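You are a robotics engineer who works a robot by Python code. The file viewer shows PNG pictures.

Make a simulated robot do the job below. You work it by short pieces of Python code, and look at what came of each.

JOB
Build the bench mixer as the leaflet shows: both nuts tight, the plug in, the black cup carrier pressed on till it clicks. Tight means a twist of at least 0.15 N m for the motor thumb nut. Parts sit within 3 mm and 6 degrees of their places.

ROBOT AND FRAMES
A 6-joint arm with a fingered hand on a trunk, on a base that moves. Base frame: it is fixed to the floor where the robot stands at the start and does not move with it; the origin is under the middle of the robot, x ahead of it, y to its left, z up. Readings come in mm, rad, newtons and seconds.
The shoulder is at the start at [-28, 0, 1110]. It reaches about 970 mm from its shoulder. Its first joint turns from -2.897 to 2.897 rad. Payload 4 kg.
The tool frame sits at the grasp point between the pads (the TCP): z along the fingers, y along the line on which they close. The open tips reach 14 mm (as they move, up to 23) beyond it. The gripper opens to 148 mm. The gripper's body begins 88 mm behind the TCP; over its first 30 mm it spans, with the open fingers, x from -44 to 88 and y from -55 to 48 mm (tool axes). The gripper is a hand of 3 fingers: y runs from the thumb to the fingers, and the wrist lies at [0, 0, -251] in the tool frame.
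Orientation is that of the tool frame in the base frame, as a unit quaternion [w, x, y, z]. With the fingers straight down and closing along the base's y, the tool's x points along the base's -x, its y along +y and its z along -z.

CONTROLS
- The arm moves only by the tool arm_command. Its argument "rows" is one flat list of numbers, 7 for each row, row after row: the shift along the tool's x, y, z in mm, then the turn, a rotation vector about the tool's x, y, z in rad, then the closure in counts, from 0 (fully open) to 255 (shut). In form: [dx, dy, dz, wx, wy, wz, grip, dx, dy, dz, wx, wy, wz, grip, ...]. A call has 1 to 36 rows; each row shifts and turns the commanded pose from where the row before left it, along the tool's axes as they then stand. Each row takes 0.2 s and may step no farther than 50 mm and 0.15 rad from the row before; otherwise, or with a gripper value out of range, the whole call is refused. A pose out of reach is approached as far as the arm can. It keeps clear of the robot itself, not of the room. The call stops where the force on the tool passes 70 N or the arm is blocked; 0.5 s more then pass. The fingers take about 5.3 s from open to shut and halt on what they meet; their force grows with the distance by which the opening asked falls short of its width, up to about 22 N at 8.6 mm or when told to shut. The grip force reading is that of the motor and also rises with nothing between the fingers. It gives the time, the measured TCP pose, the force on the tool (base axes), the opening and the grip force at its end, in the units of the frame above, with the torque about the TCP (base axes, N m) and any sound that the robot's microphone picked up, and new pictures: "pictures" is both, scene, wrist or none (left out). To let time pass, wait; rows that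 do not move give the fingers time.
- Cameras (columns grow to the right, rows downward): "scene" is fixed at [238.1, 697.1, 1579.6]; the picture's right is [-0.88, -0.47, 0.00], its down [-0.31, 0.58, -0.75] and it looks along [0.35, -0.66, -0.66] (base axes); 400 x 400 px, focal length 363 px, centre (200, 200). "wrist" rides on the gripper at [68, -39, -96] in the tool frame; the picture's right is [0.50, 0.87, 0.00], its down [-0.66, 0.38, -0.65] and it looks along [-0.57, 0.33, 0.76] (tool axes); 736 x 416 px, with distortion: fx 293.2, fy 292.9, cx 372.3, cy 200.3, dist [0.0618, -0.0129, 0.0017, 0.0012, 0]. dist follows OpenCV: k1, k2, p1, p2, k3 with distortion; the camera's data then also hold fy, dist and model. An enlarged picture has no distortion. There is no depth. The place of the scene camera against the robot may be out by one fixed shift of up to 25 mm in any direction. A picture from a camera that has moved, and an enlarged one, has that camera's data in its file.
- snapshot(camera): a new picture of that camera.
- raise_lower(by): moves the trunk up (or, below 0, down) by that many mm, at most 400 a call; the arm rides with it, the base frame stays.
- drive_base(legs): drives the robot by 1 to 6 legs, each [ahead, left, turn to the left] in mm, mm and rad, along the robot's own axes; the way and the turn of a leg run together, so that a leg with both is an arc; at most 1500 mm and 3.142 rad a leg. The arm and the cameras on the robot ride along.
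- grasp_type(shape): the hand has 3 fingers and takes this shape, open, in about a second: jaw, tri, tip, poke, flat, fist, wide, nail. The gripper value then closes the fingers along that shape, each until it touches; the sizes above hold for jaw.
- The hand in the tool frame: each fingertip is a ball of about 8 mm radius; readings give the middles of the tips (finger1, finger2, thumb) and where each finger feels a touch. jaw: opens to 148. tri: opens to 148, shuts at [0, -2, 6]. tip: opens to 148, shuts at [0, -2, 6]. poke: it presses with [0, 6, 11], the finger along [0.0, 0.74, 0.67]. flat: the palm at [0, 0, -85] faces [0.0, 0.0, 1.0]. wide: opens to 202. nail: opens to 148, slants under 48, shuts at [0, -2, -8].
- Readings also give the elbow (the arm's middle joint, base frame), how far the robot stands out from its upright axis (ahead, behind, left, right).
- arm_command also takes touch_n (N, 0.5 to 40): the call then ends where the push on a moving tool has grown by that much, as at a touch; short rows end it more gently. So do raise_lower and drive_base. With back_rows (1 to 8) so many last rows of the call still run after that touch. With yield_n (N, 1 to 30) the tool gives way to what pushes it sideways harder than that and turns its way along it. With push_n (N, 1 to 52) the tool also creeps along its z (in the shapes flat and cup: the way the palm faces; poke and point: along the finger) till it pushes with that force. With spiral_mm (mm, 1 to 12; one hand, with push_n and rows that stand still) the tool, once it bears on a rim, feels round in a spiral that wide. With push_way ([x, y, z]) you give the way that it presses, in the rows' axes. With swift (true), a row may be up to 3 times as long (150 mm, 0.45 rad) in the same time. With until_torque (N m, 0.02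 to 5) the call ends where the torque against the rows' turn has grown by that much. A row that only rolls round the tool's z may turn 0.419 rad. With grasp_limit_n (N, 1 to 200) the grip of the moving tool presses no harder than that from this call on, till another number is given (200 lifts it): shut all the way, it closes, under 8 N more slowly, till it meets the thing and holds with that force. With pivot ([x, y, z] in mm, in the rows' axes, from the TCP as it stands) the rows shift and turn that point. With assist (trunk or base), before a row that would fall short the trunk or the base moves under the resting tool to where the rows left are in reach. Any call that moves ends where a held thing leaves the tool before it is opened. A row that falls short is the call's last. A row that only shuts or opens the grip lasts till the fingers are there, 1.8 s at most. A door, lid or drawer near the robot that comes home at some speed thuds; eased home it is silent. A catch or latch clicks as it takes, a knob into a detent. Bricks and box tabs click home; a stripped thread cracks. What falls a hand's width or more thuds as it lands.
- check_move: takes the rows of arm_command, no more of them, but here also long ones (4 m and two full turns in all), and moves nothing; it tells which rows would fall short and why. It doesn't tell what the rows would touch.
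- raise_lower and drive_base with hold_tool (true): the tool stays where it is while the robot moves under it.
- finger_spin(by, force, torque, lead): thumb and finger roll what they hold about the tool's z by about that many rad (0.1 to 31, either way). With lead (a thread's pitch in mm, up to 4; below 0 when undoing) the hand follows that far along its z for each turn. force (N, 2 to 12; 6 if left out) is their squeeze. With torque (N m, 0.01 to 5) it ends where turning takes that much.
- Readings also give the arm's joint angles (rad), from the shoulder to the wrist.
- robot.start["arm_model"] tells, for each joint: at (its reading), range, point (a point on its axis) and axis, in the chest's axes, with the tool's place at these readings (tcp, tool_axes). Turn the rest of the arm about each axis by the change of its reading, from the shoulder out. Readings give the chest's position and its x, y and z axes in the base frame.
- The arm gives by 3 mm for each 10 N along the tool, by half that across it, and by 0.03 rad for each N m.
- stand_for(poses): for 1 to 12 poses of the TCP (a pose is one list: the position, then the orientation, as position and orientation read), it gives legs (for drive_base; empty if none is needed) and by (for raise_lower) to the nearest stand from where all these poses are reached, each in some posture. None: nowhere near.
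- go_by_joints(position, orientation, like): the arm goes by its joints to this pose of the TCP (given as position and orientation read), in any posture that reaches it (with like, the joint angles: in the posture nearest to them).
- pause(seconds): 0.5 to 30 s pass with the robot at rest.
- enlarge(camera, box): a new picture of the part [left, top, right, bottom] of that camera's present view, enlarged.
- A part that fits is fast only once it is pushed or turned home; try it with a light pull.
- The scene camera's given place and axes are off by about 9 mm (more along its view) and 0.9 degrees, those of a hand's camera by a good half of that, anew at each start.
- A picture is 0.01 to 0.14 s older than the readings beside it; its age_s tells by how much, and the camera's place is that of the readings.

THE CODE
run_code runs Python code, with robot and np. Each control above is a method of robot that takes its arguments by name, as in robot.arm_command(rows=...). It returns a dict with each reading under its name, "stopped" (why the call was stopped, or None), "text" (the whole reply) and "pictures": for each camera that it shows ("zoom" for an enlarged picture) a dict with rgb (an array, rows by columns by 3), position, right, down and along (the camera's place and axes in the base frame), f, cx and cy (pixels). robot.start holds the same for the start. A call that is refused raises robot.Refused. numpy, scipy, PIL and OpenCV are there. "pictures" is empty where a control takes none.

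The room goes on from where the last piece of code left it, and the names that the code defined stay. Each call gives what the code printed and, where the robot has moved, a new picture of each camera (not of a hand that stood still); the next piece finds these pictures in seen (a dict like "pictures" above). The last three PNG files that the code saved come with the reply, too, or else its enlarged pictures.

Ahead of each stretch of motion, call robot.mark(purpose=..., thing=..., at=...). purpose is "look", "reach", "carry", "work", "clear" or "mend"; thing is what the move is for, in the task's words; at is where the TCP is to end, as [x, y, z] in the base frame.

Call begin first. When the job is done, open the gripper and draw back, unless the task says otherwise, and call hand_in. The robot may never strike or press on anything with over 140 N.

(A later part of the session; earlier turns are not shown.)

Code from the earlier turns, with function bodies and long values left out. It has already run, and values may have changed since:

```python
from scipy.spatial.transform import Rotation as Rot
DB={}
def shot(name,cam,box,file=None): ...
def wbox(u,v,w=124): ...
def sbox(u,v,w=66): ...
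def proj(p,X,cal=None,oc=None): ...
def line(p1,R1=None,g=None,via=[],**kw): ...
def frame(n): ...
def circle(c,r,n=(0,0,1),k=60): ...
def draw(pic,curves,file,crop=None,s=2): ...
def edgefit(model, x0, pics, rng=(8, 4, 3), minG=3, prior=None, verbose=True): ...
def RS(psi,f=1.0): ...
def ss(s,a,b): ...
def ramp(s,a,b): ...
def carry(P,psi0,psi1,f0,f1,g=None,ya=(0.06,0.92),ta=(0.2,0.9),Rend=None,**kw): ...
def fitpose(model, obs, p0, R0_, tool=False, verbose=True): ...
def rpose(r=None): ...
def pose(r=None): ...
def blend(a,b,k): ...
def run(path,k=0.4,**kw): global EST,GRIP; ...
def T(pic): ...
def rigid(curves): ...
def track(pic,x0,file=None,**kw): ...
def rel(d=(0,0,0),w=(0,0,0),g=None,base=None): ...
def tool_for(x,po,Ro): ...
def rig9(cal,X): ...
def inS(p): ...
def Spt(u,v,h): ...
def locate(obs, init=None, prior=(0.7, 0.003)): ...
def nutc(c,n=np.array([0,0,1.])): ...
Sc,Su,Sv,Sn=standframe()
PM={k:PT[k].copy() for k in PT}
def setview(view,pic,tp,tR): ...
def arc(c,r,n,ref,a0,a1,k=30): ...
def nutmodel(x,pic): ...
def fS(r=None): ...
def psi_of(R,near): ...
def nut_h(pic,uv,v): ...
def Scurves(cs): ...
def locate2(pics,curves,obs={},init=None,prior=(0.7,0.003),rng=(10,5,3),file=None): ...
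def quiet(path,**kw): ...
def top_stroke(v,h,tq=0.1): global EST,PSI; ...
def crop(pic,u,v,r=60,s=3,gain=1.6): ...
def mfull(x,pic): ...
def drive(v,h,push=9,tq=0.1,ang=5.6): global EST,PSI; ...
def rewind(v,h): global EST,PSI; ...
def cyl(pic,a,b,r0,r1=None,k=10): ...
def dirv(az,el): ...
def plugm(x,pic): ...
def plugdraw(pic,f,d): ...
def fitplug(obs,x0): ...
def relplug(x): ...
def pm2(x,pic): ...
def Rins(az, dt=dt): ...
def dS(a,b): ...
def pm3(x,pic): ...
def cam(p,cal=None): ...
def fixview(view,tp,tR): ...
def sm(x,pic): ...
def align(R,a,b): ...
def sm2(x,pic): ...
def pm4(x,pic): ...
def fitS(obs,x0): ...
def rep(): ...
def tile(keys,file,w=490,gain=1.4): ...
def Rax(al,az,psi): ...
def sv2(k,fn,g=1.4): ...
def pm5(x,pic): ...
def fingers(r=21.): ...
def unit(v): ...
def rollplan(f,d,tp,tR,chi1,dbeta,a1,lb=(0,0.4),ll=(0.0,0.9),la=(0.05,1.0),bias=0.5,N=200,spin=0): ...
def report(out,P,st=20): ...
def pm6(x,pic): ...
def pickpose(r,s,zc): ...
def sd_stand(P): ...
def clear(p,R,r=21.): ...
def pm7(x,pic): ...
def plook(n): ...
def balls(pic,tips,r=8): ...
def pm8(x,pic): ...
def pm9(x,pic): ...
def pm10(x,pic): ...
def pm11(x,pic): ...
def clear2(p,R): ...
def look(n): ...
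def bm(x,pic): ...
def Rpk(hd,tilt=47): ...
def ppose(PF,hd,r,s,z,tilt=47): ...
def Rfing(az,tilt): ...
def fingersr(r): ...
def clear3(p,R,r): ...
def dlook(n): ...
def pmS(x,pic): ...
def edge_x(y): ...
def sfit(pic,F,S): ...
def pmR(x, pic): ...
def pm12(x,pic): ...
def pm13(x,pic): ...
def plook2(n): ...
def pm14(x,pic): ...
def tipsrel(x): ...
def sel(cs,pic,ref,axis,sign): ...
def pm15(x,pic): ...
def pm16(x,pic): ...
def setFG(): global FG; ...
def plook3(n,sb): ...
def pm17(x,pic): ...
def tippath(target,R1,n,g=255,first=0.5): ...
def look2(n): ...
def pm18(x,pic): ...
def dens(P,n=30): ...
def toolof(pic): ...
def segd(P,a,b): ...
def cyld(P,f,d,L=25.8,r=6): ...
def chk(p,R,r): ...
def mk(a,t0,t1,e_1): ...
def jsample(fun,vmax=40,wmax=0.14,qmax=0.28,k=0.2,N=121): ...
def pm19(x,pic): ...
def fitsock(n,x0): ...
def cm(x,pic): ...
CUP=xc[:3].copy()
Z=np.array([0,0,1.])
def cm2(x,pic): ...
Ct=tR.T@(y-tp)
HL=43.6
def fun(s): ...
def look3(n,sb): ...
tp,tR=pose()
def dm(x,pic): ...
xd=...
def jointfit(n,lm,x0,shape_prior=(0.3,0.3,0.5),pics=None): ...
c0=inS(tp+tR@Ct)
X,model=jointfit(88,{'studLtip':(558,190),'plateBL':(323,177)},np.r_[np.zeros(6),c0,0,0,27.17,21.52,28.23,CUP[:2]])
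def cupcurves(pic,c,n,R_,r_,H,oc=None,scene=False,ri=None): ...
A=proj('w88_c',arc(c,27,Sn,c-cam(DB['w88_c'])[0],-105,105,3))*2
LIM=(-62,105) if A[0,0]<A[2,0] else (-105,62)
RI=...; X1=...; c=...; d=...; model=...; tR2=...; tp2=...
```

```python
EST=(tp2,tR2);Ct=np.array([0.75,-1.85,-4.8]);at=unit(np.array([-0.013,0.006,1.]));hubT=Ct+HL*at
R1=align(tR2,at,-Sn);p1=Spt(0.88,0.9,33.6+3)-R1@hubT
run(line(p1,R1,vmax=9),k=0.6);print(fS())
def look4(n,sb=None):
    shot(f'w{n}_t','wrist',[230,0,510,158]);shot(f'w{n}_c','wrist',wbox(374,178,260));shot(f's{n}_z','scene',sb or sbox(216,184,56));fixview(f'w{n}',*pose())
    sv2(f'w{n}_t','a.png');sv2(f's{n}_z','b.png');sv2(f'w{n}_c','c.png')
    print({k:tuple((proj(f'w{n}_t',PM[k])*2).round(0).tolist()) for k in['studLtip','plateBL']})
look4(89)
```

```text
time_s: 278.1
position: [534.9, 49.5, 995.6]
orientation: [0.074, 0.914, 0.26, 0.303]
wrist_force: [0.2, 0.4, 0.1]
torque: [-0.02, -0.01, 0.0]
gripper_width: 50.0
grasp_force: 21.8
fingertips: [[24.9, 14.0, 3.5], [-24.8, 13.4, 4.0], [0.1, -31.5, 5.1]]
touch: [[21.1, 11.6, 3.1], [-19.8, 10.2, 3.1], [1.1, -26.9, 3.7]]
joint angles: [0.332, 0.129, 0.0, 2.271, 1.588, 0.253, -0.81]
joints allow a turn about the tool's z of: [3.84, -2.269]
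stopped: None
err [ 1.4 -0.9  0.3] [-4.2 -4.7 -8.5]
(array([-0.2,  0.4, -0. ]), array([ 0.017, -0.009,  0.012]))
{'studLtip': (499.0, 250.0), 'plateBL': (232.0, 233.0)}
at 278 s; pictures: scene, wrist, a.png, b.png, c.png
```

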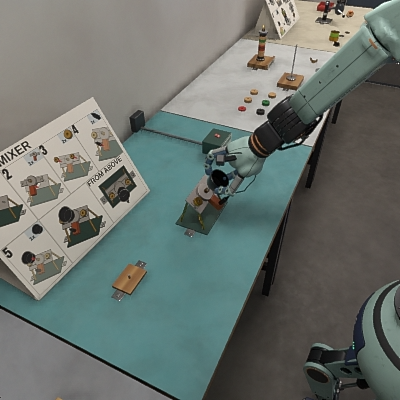

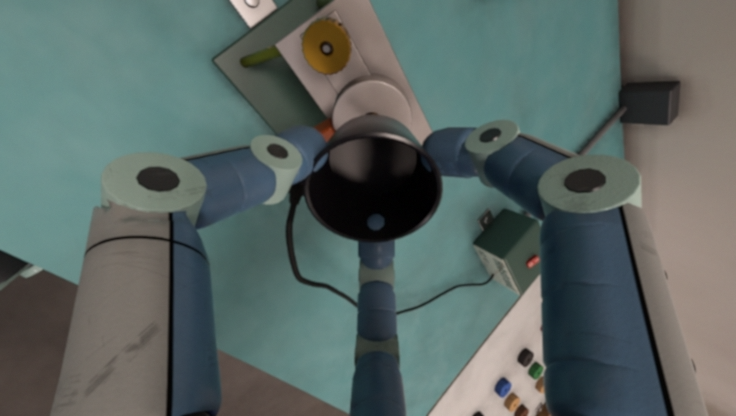

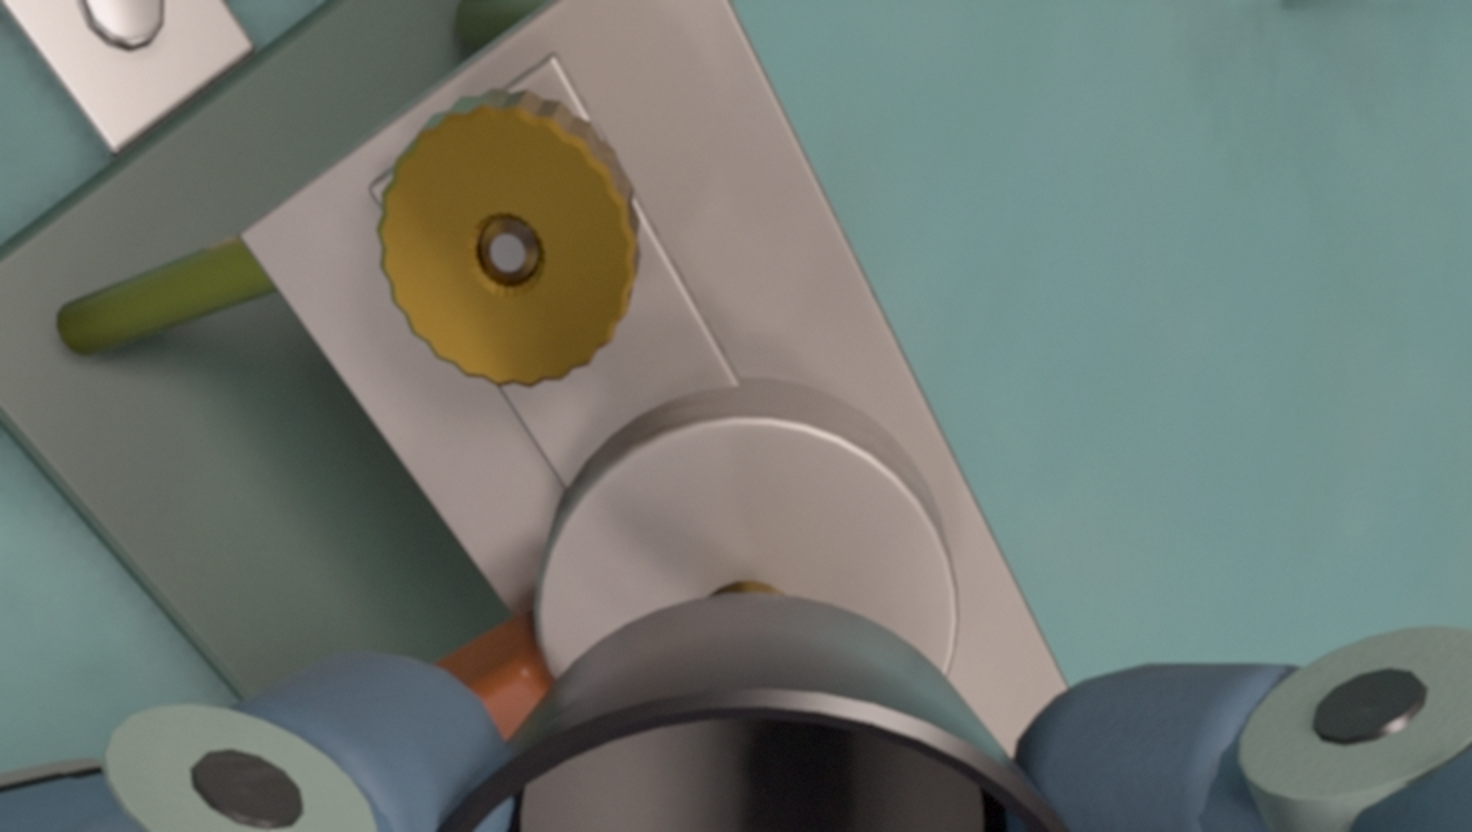

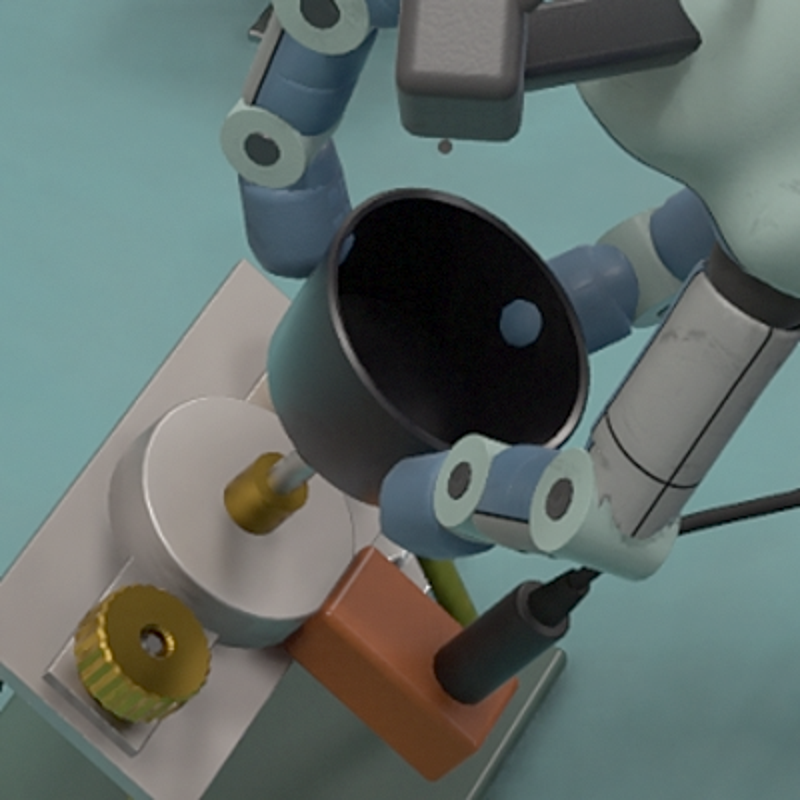

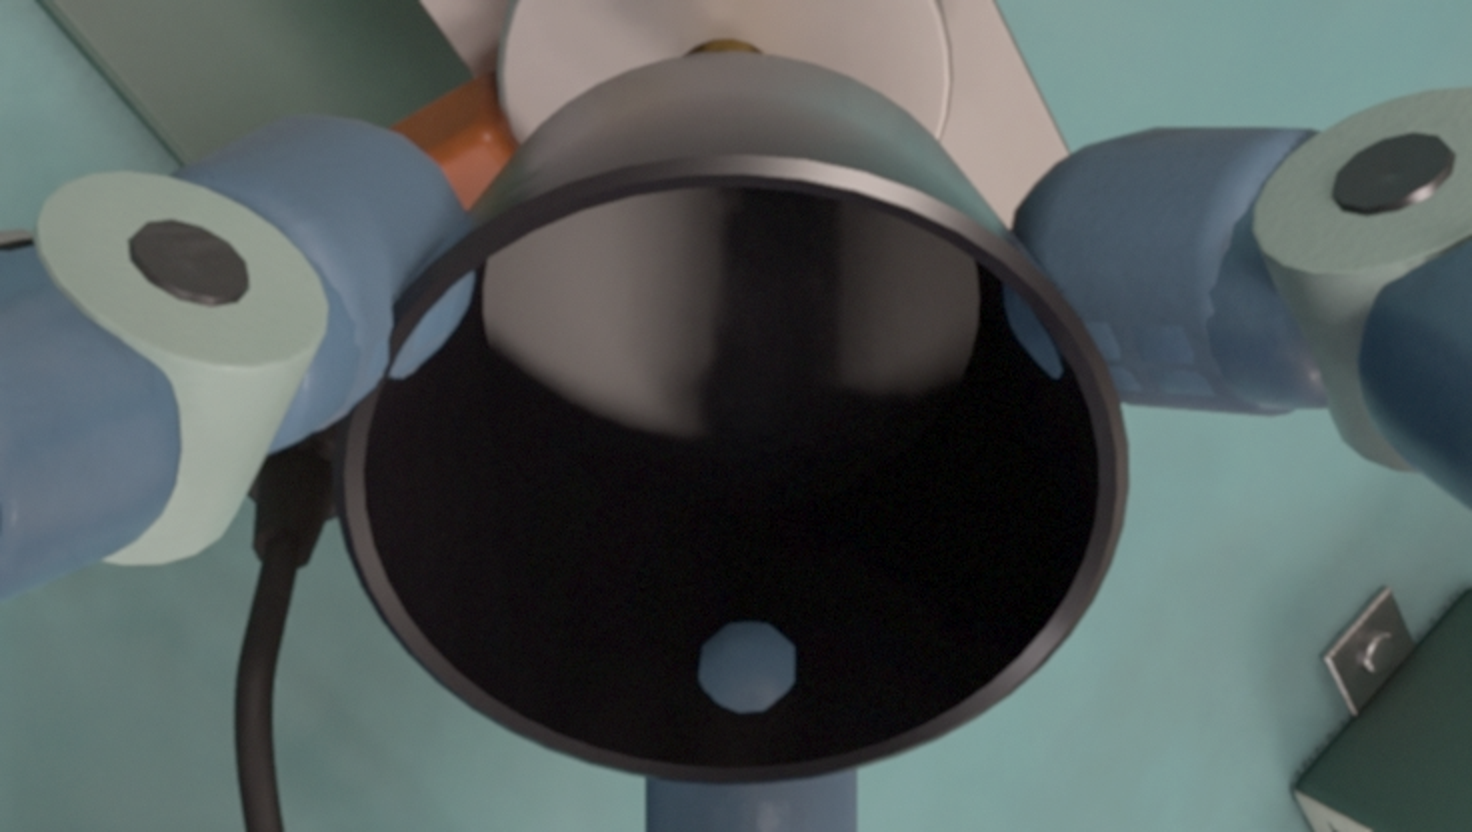

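```python
dm0=dm
def dm(x,pic):
    c=Spt(*x[:3]);ref=cam(DB[pic])[0]-c
    return [None,arc(c,x[5],Sn,ref,-35,35,10)]
RI=25.25;tp,tR=pose()
X,model=jointfit(89,{'studLtip':(507,252),'plateBL':(242,235)},np.r_[np.zeros(6),inS(tp+tR@Ct),0,0,27.25,21.45,28.4,628.85,325.55])
c=Spt(*X[6:9]);d=dS(X[9],X[10]);print('rim',X[6:9],'hub',inS(c+HL*d),'lean',np.degrees(X[9:11]))
tp2=tp+X[:3];tR2=Rot.from_rotvec(X[3:6]).as_matrix()@tR;print(tp2,rpose()[0],tR2.T@(c-tp2),tR2.T@d,'hub by hand',inS(tp2+tR2@hubT))
draw('s89_z',model(X,'s89_z')+[(np.array([Spt(.9,.9,0),Spt(.9,.9,120)]),(255,0,0)),np.array([c,c+HL*d])],'b.png');draw('w89_t',model(X,'w89_t'),'c.png')
```

```text
fit [ -0.968   0.662   0.456   0.001  -0.     -0.      0.515   1.419  81.156  -0.003  -0.007  27.27   21.434  28.397 628.828 325.575] n 464 med 0.23 inl 0.96
rim [ 0.515  1.419 81.156] hub [ 0.389  1.112 37.557] lean [-0.165 -0.404]
[533.388  50.519 995.956] [534.9  49.5 995.6] [ 1.058 -2.096 -5.184] [-0.014  0.008  1.   ] hub by hand [ 0.523  0.849 37.169]
at 278 s; pictures: b.png, c.png
```

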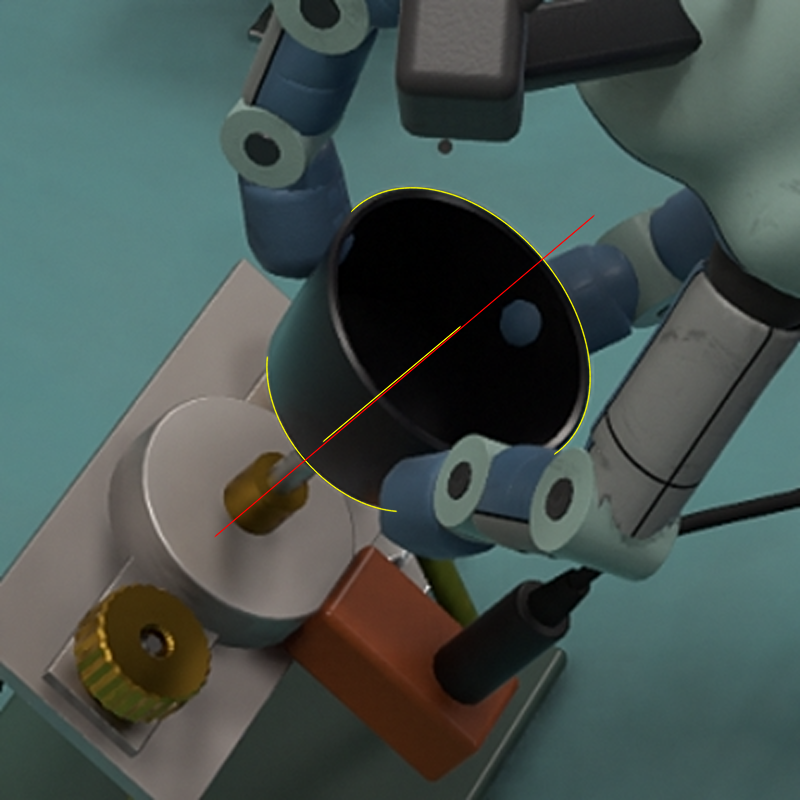

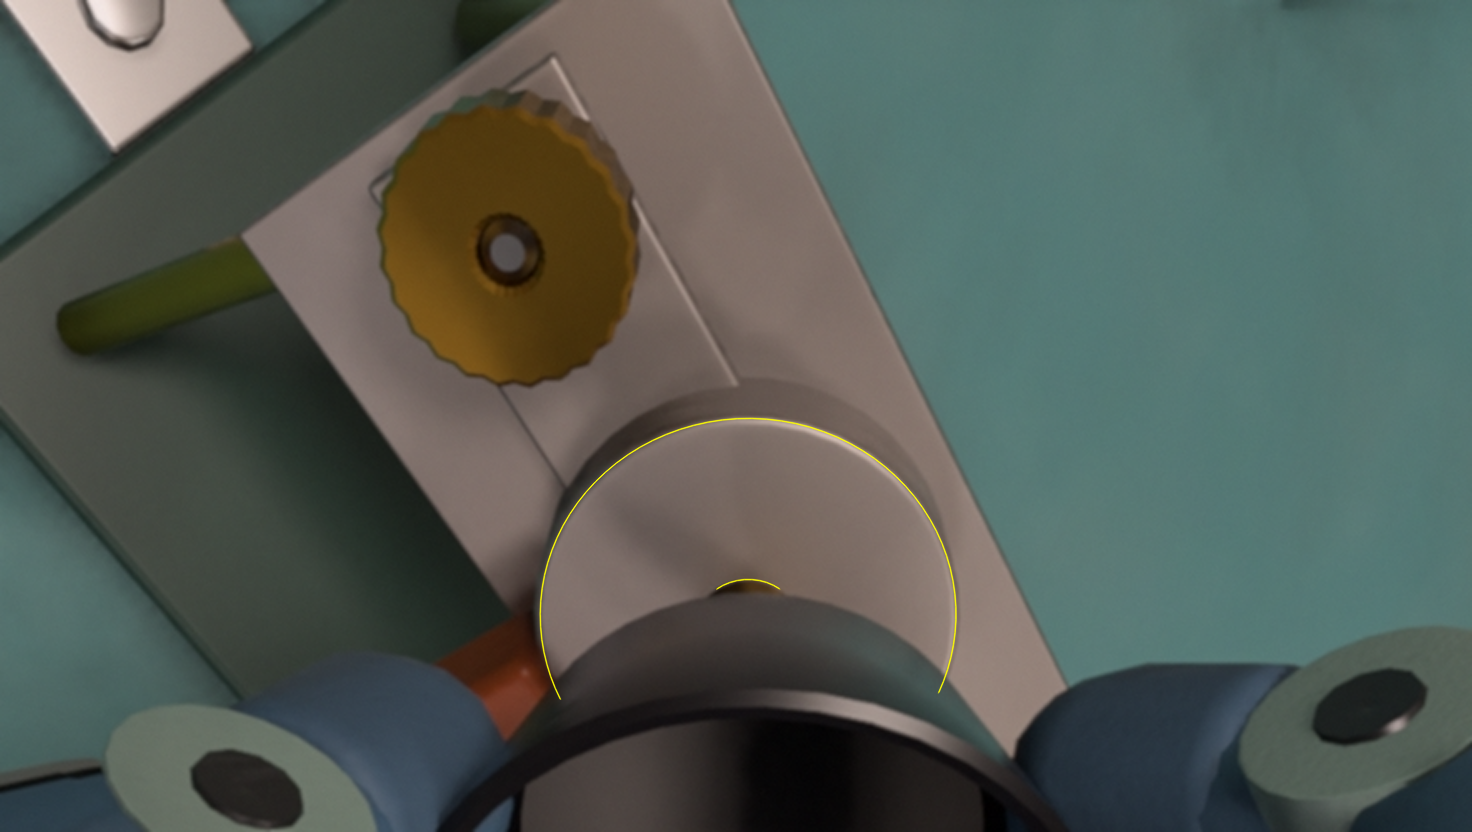

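```python
EST=(tp2,tR2);p0,Ra=pose()
robot.mark(purpose='work',thing='black cup carrier',at=[float(v) for v in p0-15.3*Sn])
path=[(p0+0.42*Su-Sn*s,Ra,255) for s in (2,4,6,8,10,12,14)]
run(path,touch_n=7);print(fS(),inS(rpose()[0]+rpose()[1]@hubT))
look4(90)
```

```text
time_s: 280.2
position: [541.1, 50.2, 986.4]
orientation: [0.074, 0.914, 0.26, 0.303]
wrist_force: [-0.4, 0.0, 0.6]
torque: [0.02, 0.0, 0.01]
gripper_width: 50.2
grasp_force: 22.3
fingertips: [[25.5, 13.4, 3.8], [-22.7, 14.2, 4.2], [0.1, -31.5, 5.1]]
touch: [[21.9, 10.2, 3.4], [-19.3, 11.3, 3.1], [0.7, -27.8, 4.2]]
joint angles: [0.325, 0.164, 0.0, 2.26, 1.684, 0.25, -0.902]
joints allow a turn about the tool's z of: [3.84, -2.094]
stopped in row 7: the force on the tool changed by as much as was asked; the commanded pose now lies on the row's line, as far along as the tool got
stopped: stopped in row 7: the force on the tool changed by as much as was asked; the commanded pose now lies on the row's line, as far along as the tool got
err [-0.1 -0.6  2.1] [-2.4 -1.6 -3.1]
(array([-0. ,  0. ,  0.7]), array([-0.022, -0.001, -0.004])) [-0.233  0.135 24.911]
{'studLtip': (479.0, 285.0), 'plateBL': (197.0, 264.0)}
at 280 s; pictures: scene, wrist, a.png, b.png, c.png
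```

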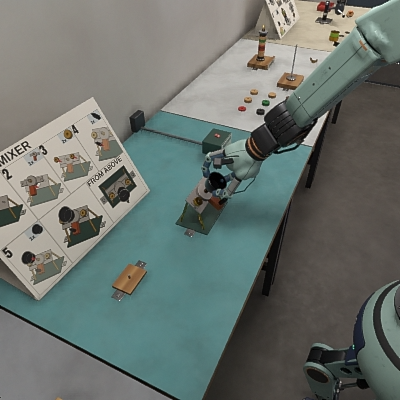

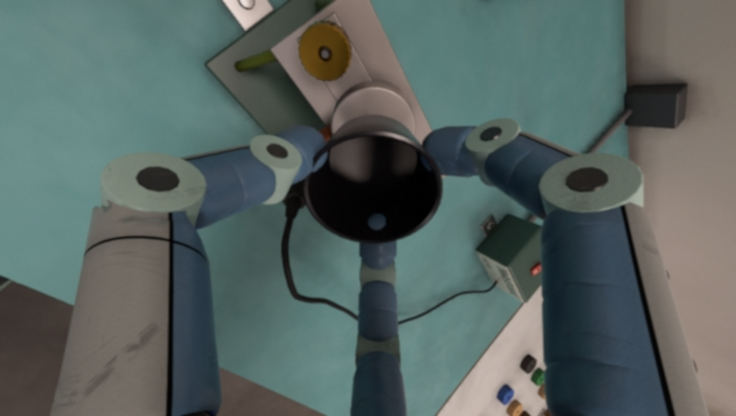

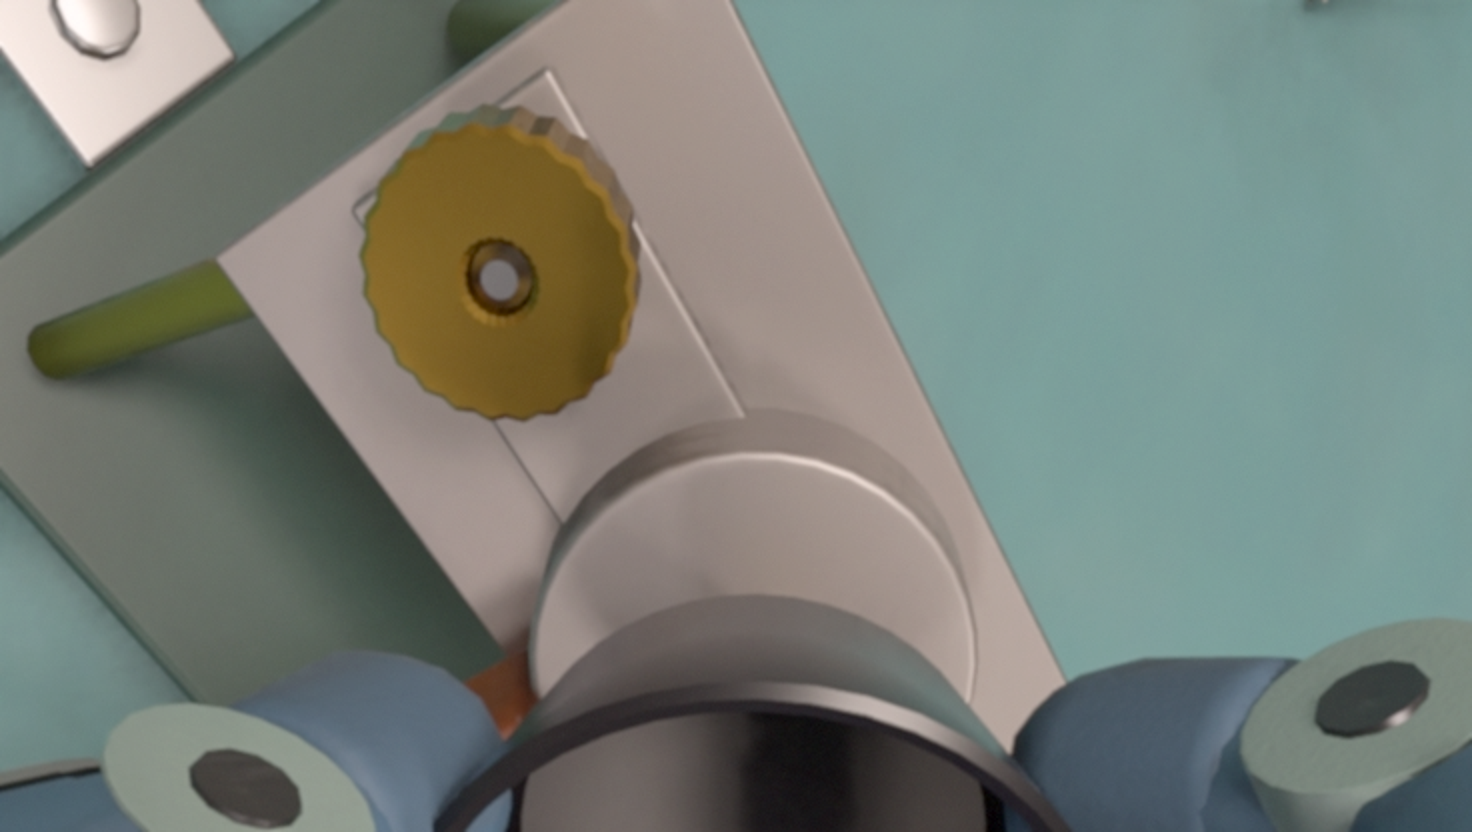

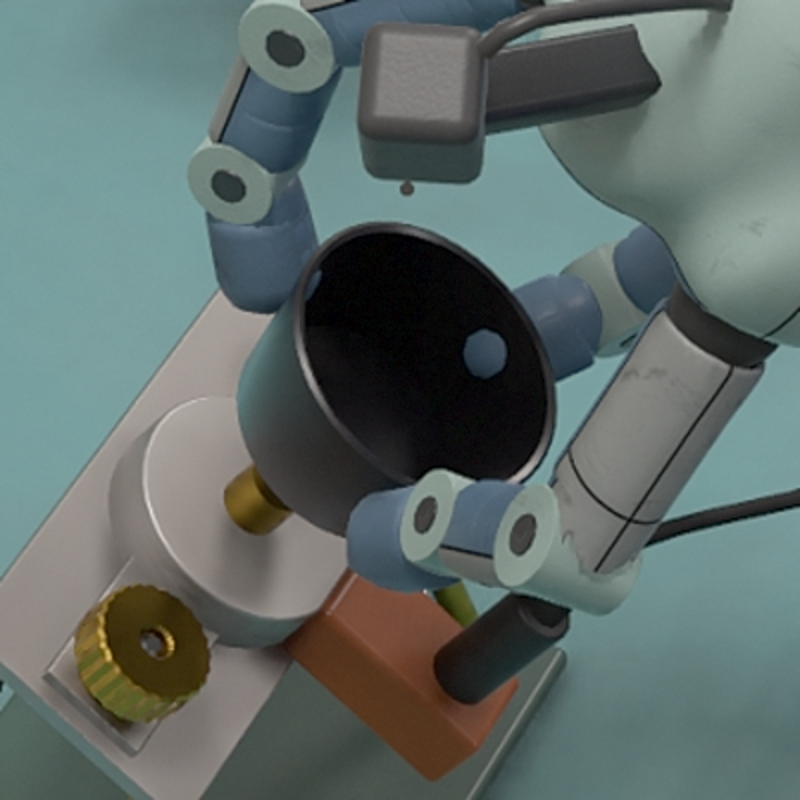

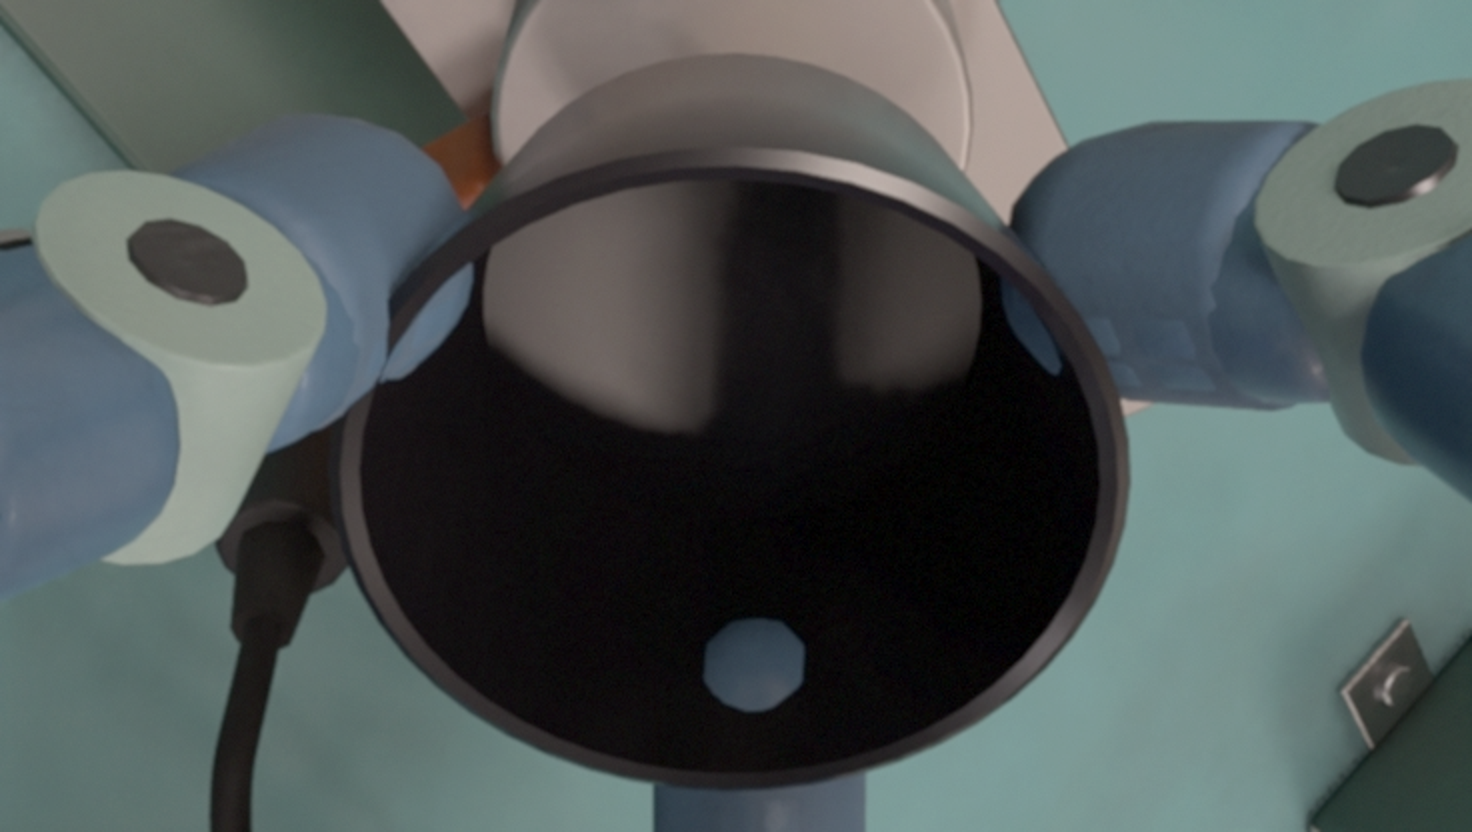

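```python
p0,Ra=pose()
path=[(p0-Sn*s+Su*0.04*s,Ra,255) for s in (2,4,6,8,9.5)]
run(path,touch_n=28);print(fS(),inS(rpose()[0]+rpose()[1]@hubT))
look4(91)
```

```text
time_s: 281.6
position: [543.3, 49.4, 982.0]
orientation: [0.075, 0.913, 0.26, 0.305]
wrist_force: [-5.6, -2.2, 10.6]
torque: [0.0, -0.03, -0.01]
gripper_width: 50.2
grasp_force: 22.0
fingertips: [[24.3, 13.3, 3.6], [-22.7, 14.2, 4.2], [-0.3, -31.0, 4.3]]
touch: [[22.8, 11.5, 2.9], [-20.1, 10.8, 3.0], [0.9, -27.0, 2.5]]
joint angles: [0.319, 0.183, 0.0, 2.253, 1.742, 0.25, -0.96]
joints allow a turn about the tool's z of: [4.014, -2.094]
heard: snap
stopped: None
err [-3.  -1.   3.5] [-0.9 -4.8  0.2]
(array([-1.6, -2. , 11.9]), array([ 0.007, -0.03 , -0.008])) [ 0.38  -0.765 20.067]
{'studLtip': (470.0, 303.0), 'plateBL': (175.0, 280.0)}
at 282 s; pictures: scene, wrist, a.png, b.png, c.png
```

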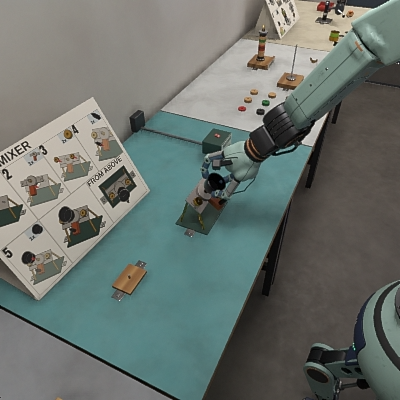

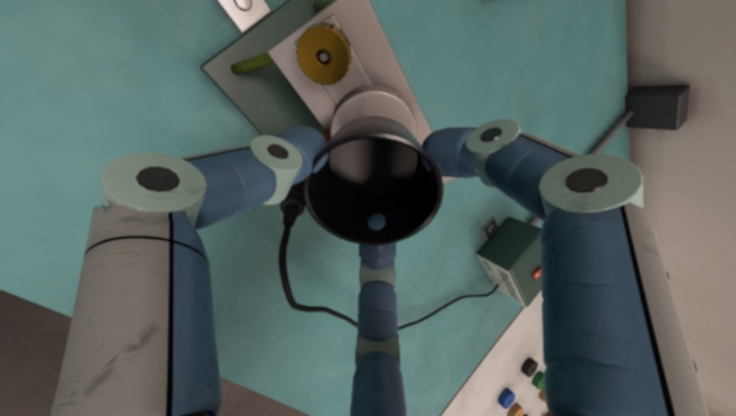

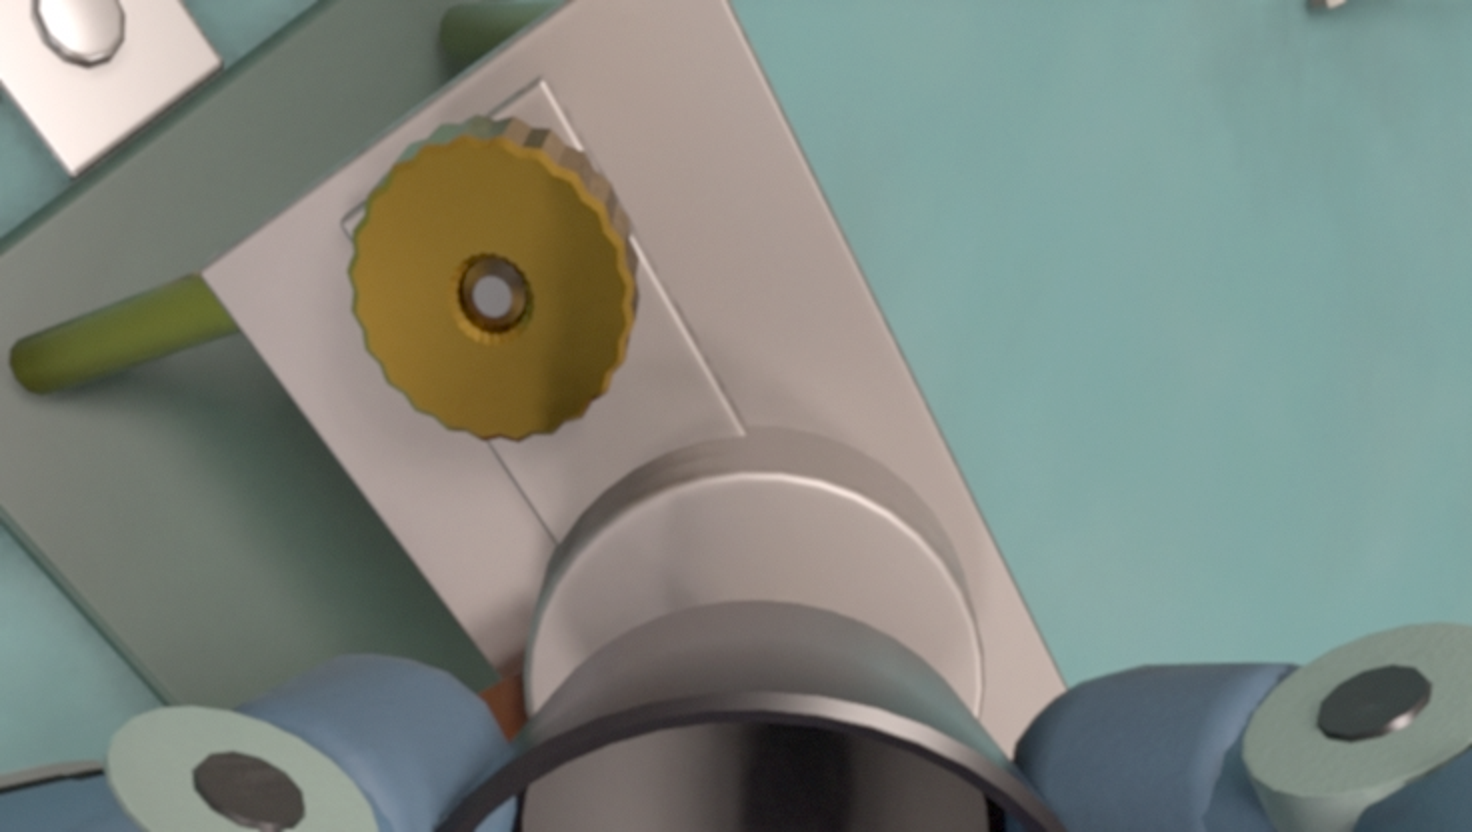

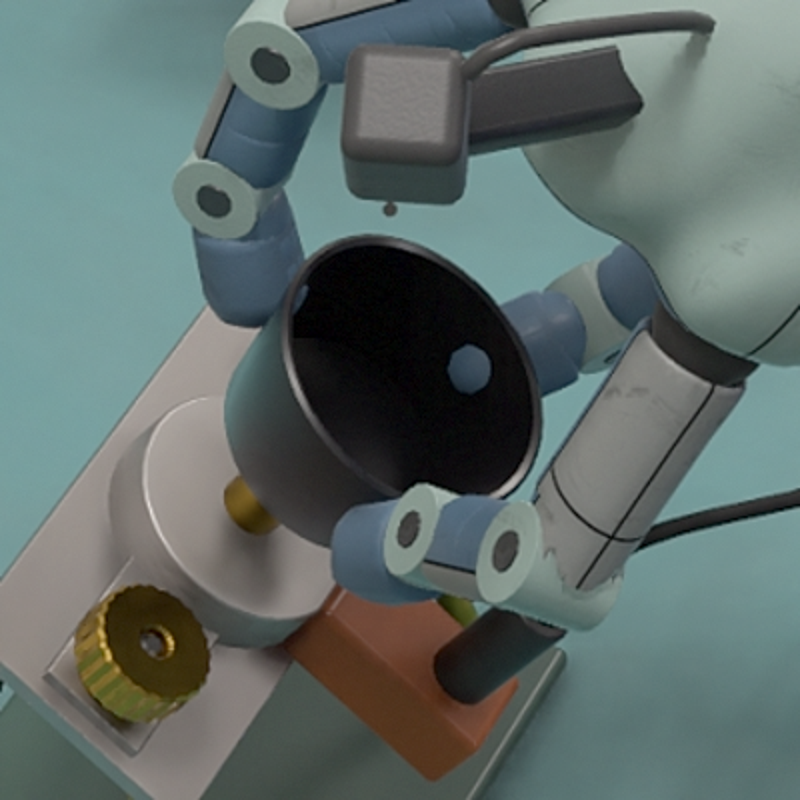

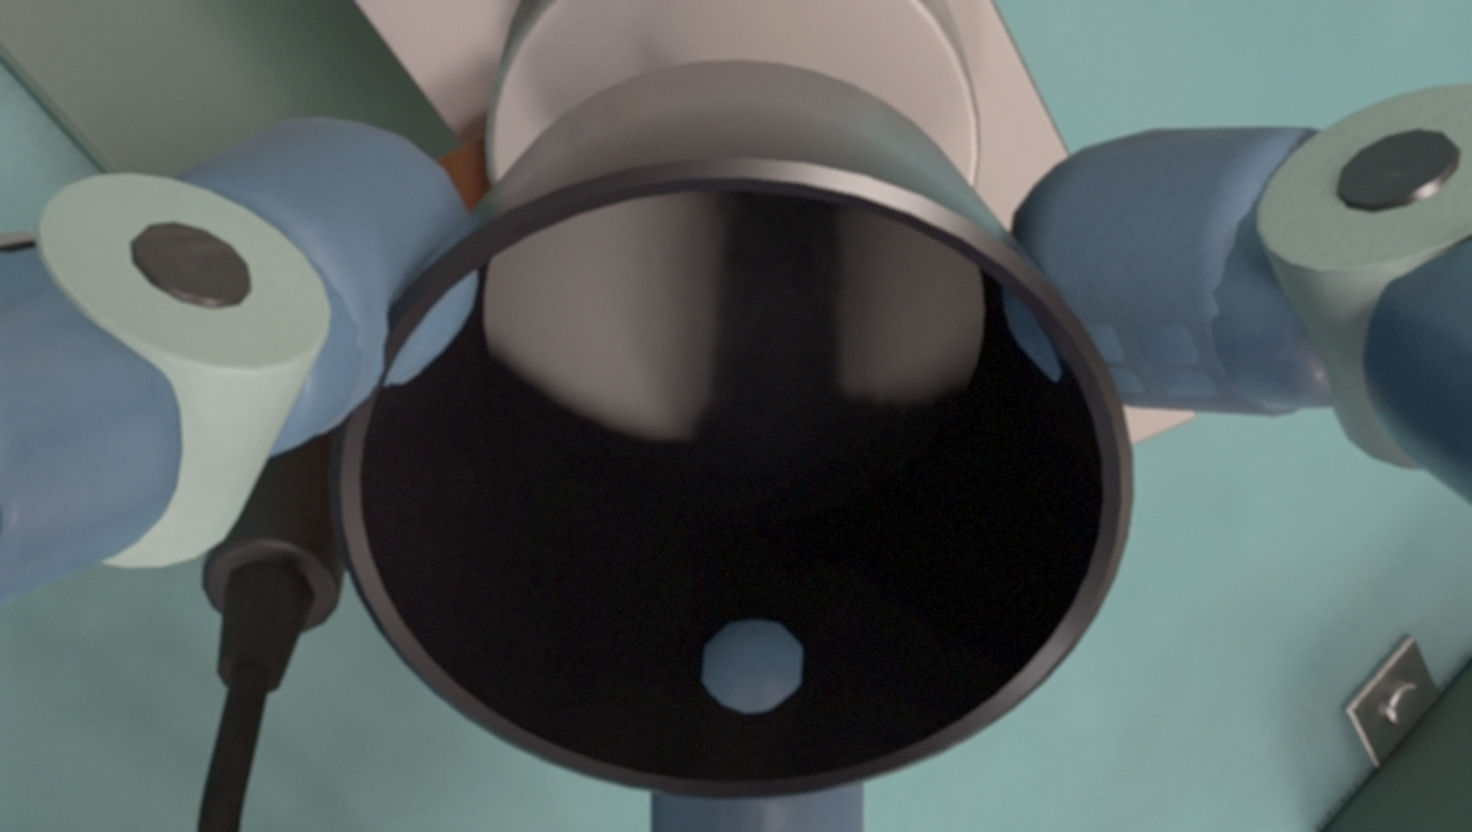

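```python
def cupS(pic,x0=(0.9,65.6,0,0)):
    def m(x,pic): return cupcurves(pic,Spt(x[0],0.9-x[3]*30,x[1]),-dS(x[2],x[3]),27.25,21.45,28.4,scene=True)
    x=edgefit(m,x0,[pic],rng=(6,3,2),verbose=False);print(pic,'u %.2f rim h %.2f hub h %.2f lean'%(x[0],x[1],x[1]-HL),np.degrees(x[2:]).round(1));return x
p0,Ra=pose()
path=[(p0+Sn*s-(Su*0.6+Sv*0.5)*s/8,Ra,255) for s in (3,6,8,8,8)]
run(path);print(fS(),inS(rpose()[0]+rpose()[1]@hubT))
look4(92)
cupS('s90_z',(0.9,69,0,0));cupS('s91_z');cupS('s92_z')
```

```text
time_s: 282.6
position: [542.8, 50.3, 983.0]
orientation: [0.075, 0.914, 0.261, 0.301]
wrist_force: [2.8, 0.0, -4.8]
mean force: [2.78, -0.59, -5.2]
torque: [-0.04, 0.0, 0.01]
gripper_width: 50.2
grasp_force: 21.9
fingertips: [[25.6, 15.0, 3.3], [-23.9, 14.2, 3.5], [-0.1, -31.8, 4.5]]
touch: [[22.2, 11.4, 3.2], [-19.1, 9.7, 2.2], [0.8, -27.4, 4.1]]
joint angles: [0.321, 0.173, 0.0, 2.255, 1.702, 0.248, -0.92]
joints allow a turn about the tool's z of: [3.84, -2.094]
stopped: None
err [ 1.8  1.  -3.7] [-3.1  5.2  0.8]
(array([ 0.8, -0.7, -5.8]), array([0.027, 0.001, 0.031])) [ 0.499  0.094 21.153]
{'studLtip': (476.0, 281.0), 'plateBL': (191.0, 260.0)}
s90_z u 1.29 rim h 70.18 hub h 26.58 lean [-0.3 -1.6]
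s91_z u 1.51 rim h 65.70 hub h 22.10 lean [-0.6 -1.3]
s92_z u 1.27 rim h 65.81 hub h 22.21 lean [-0.4 -0.7]
at 283 s; pictures: scene, wrist, a.png, b.png, c.png
```

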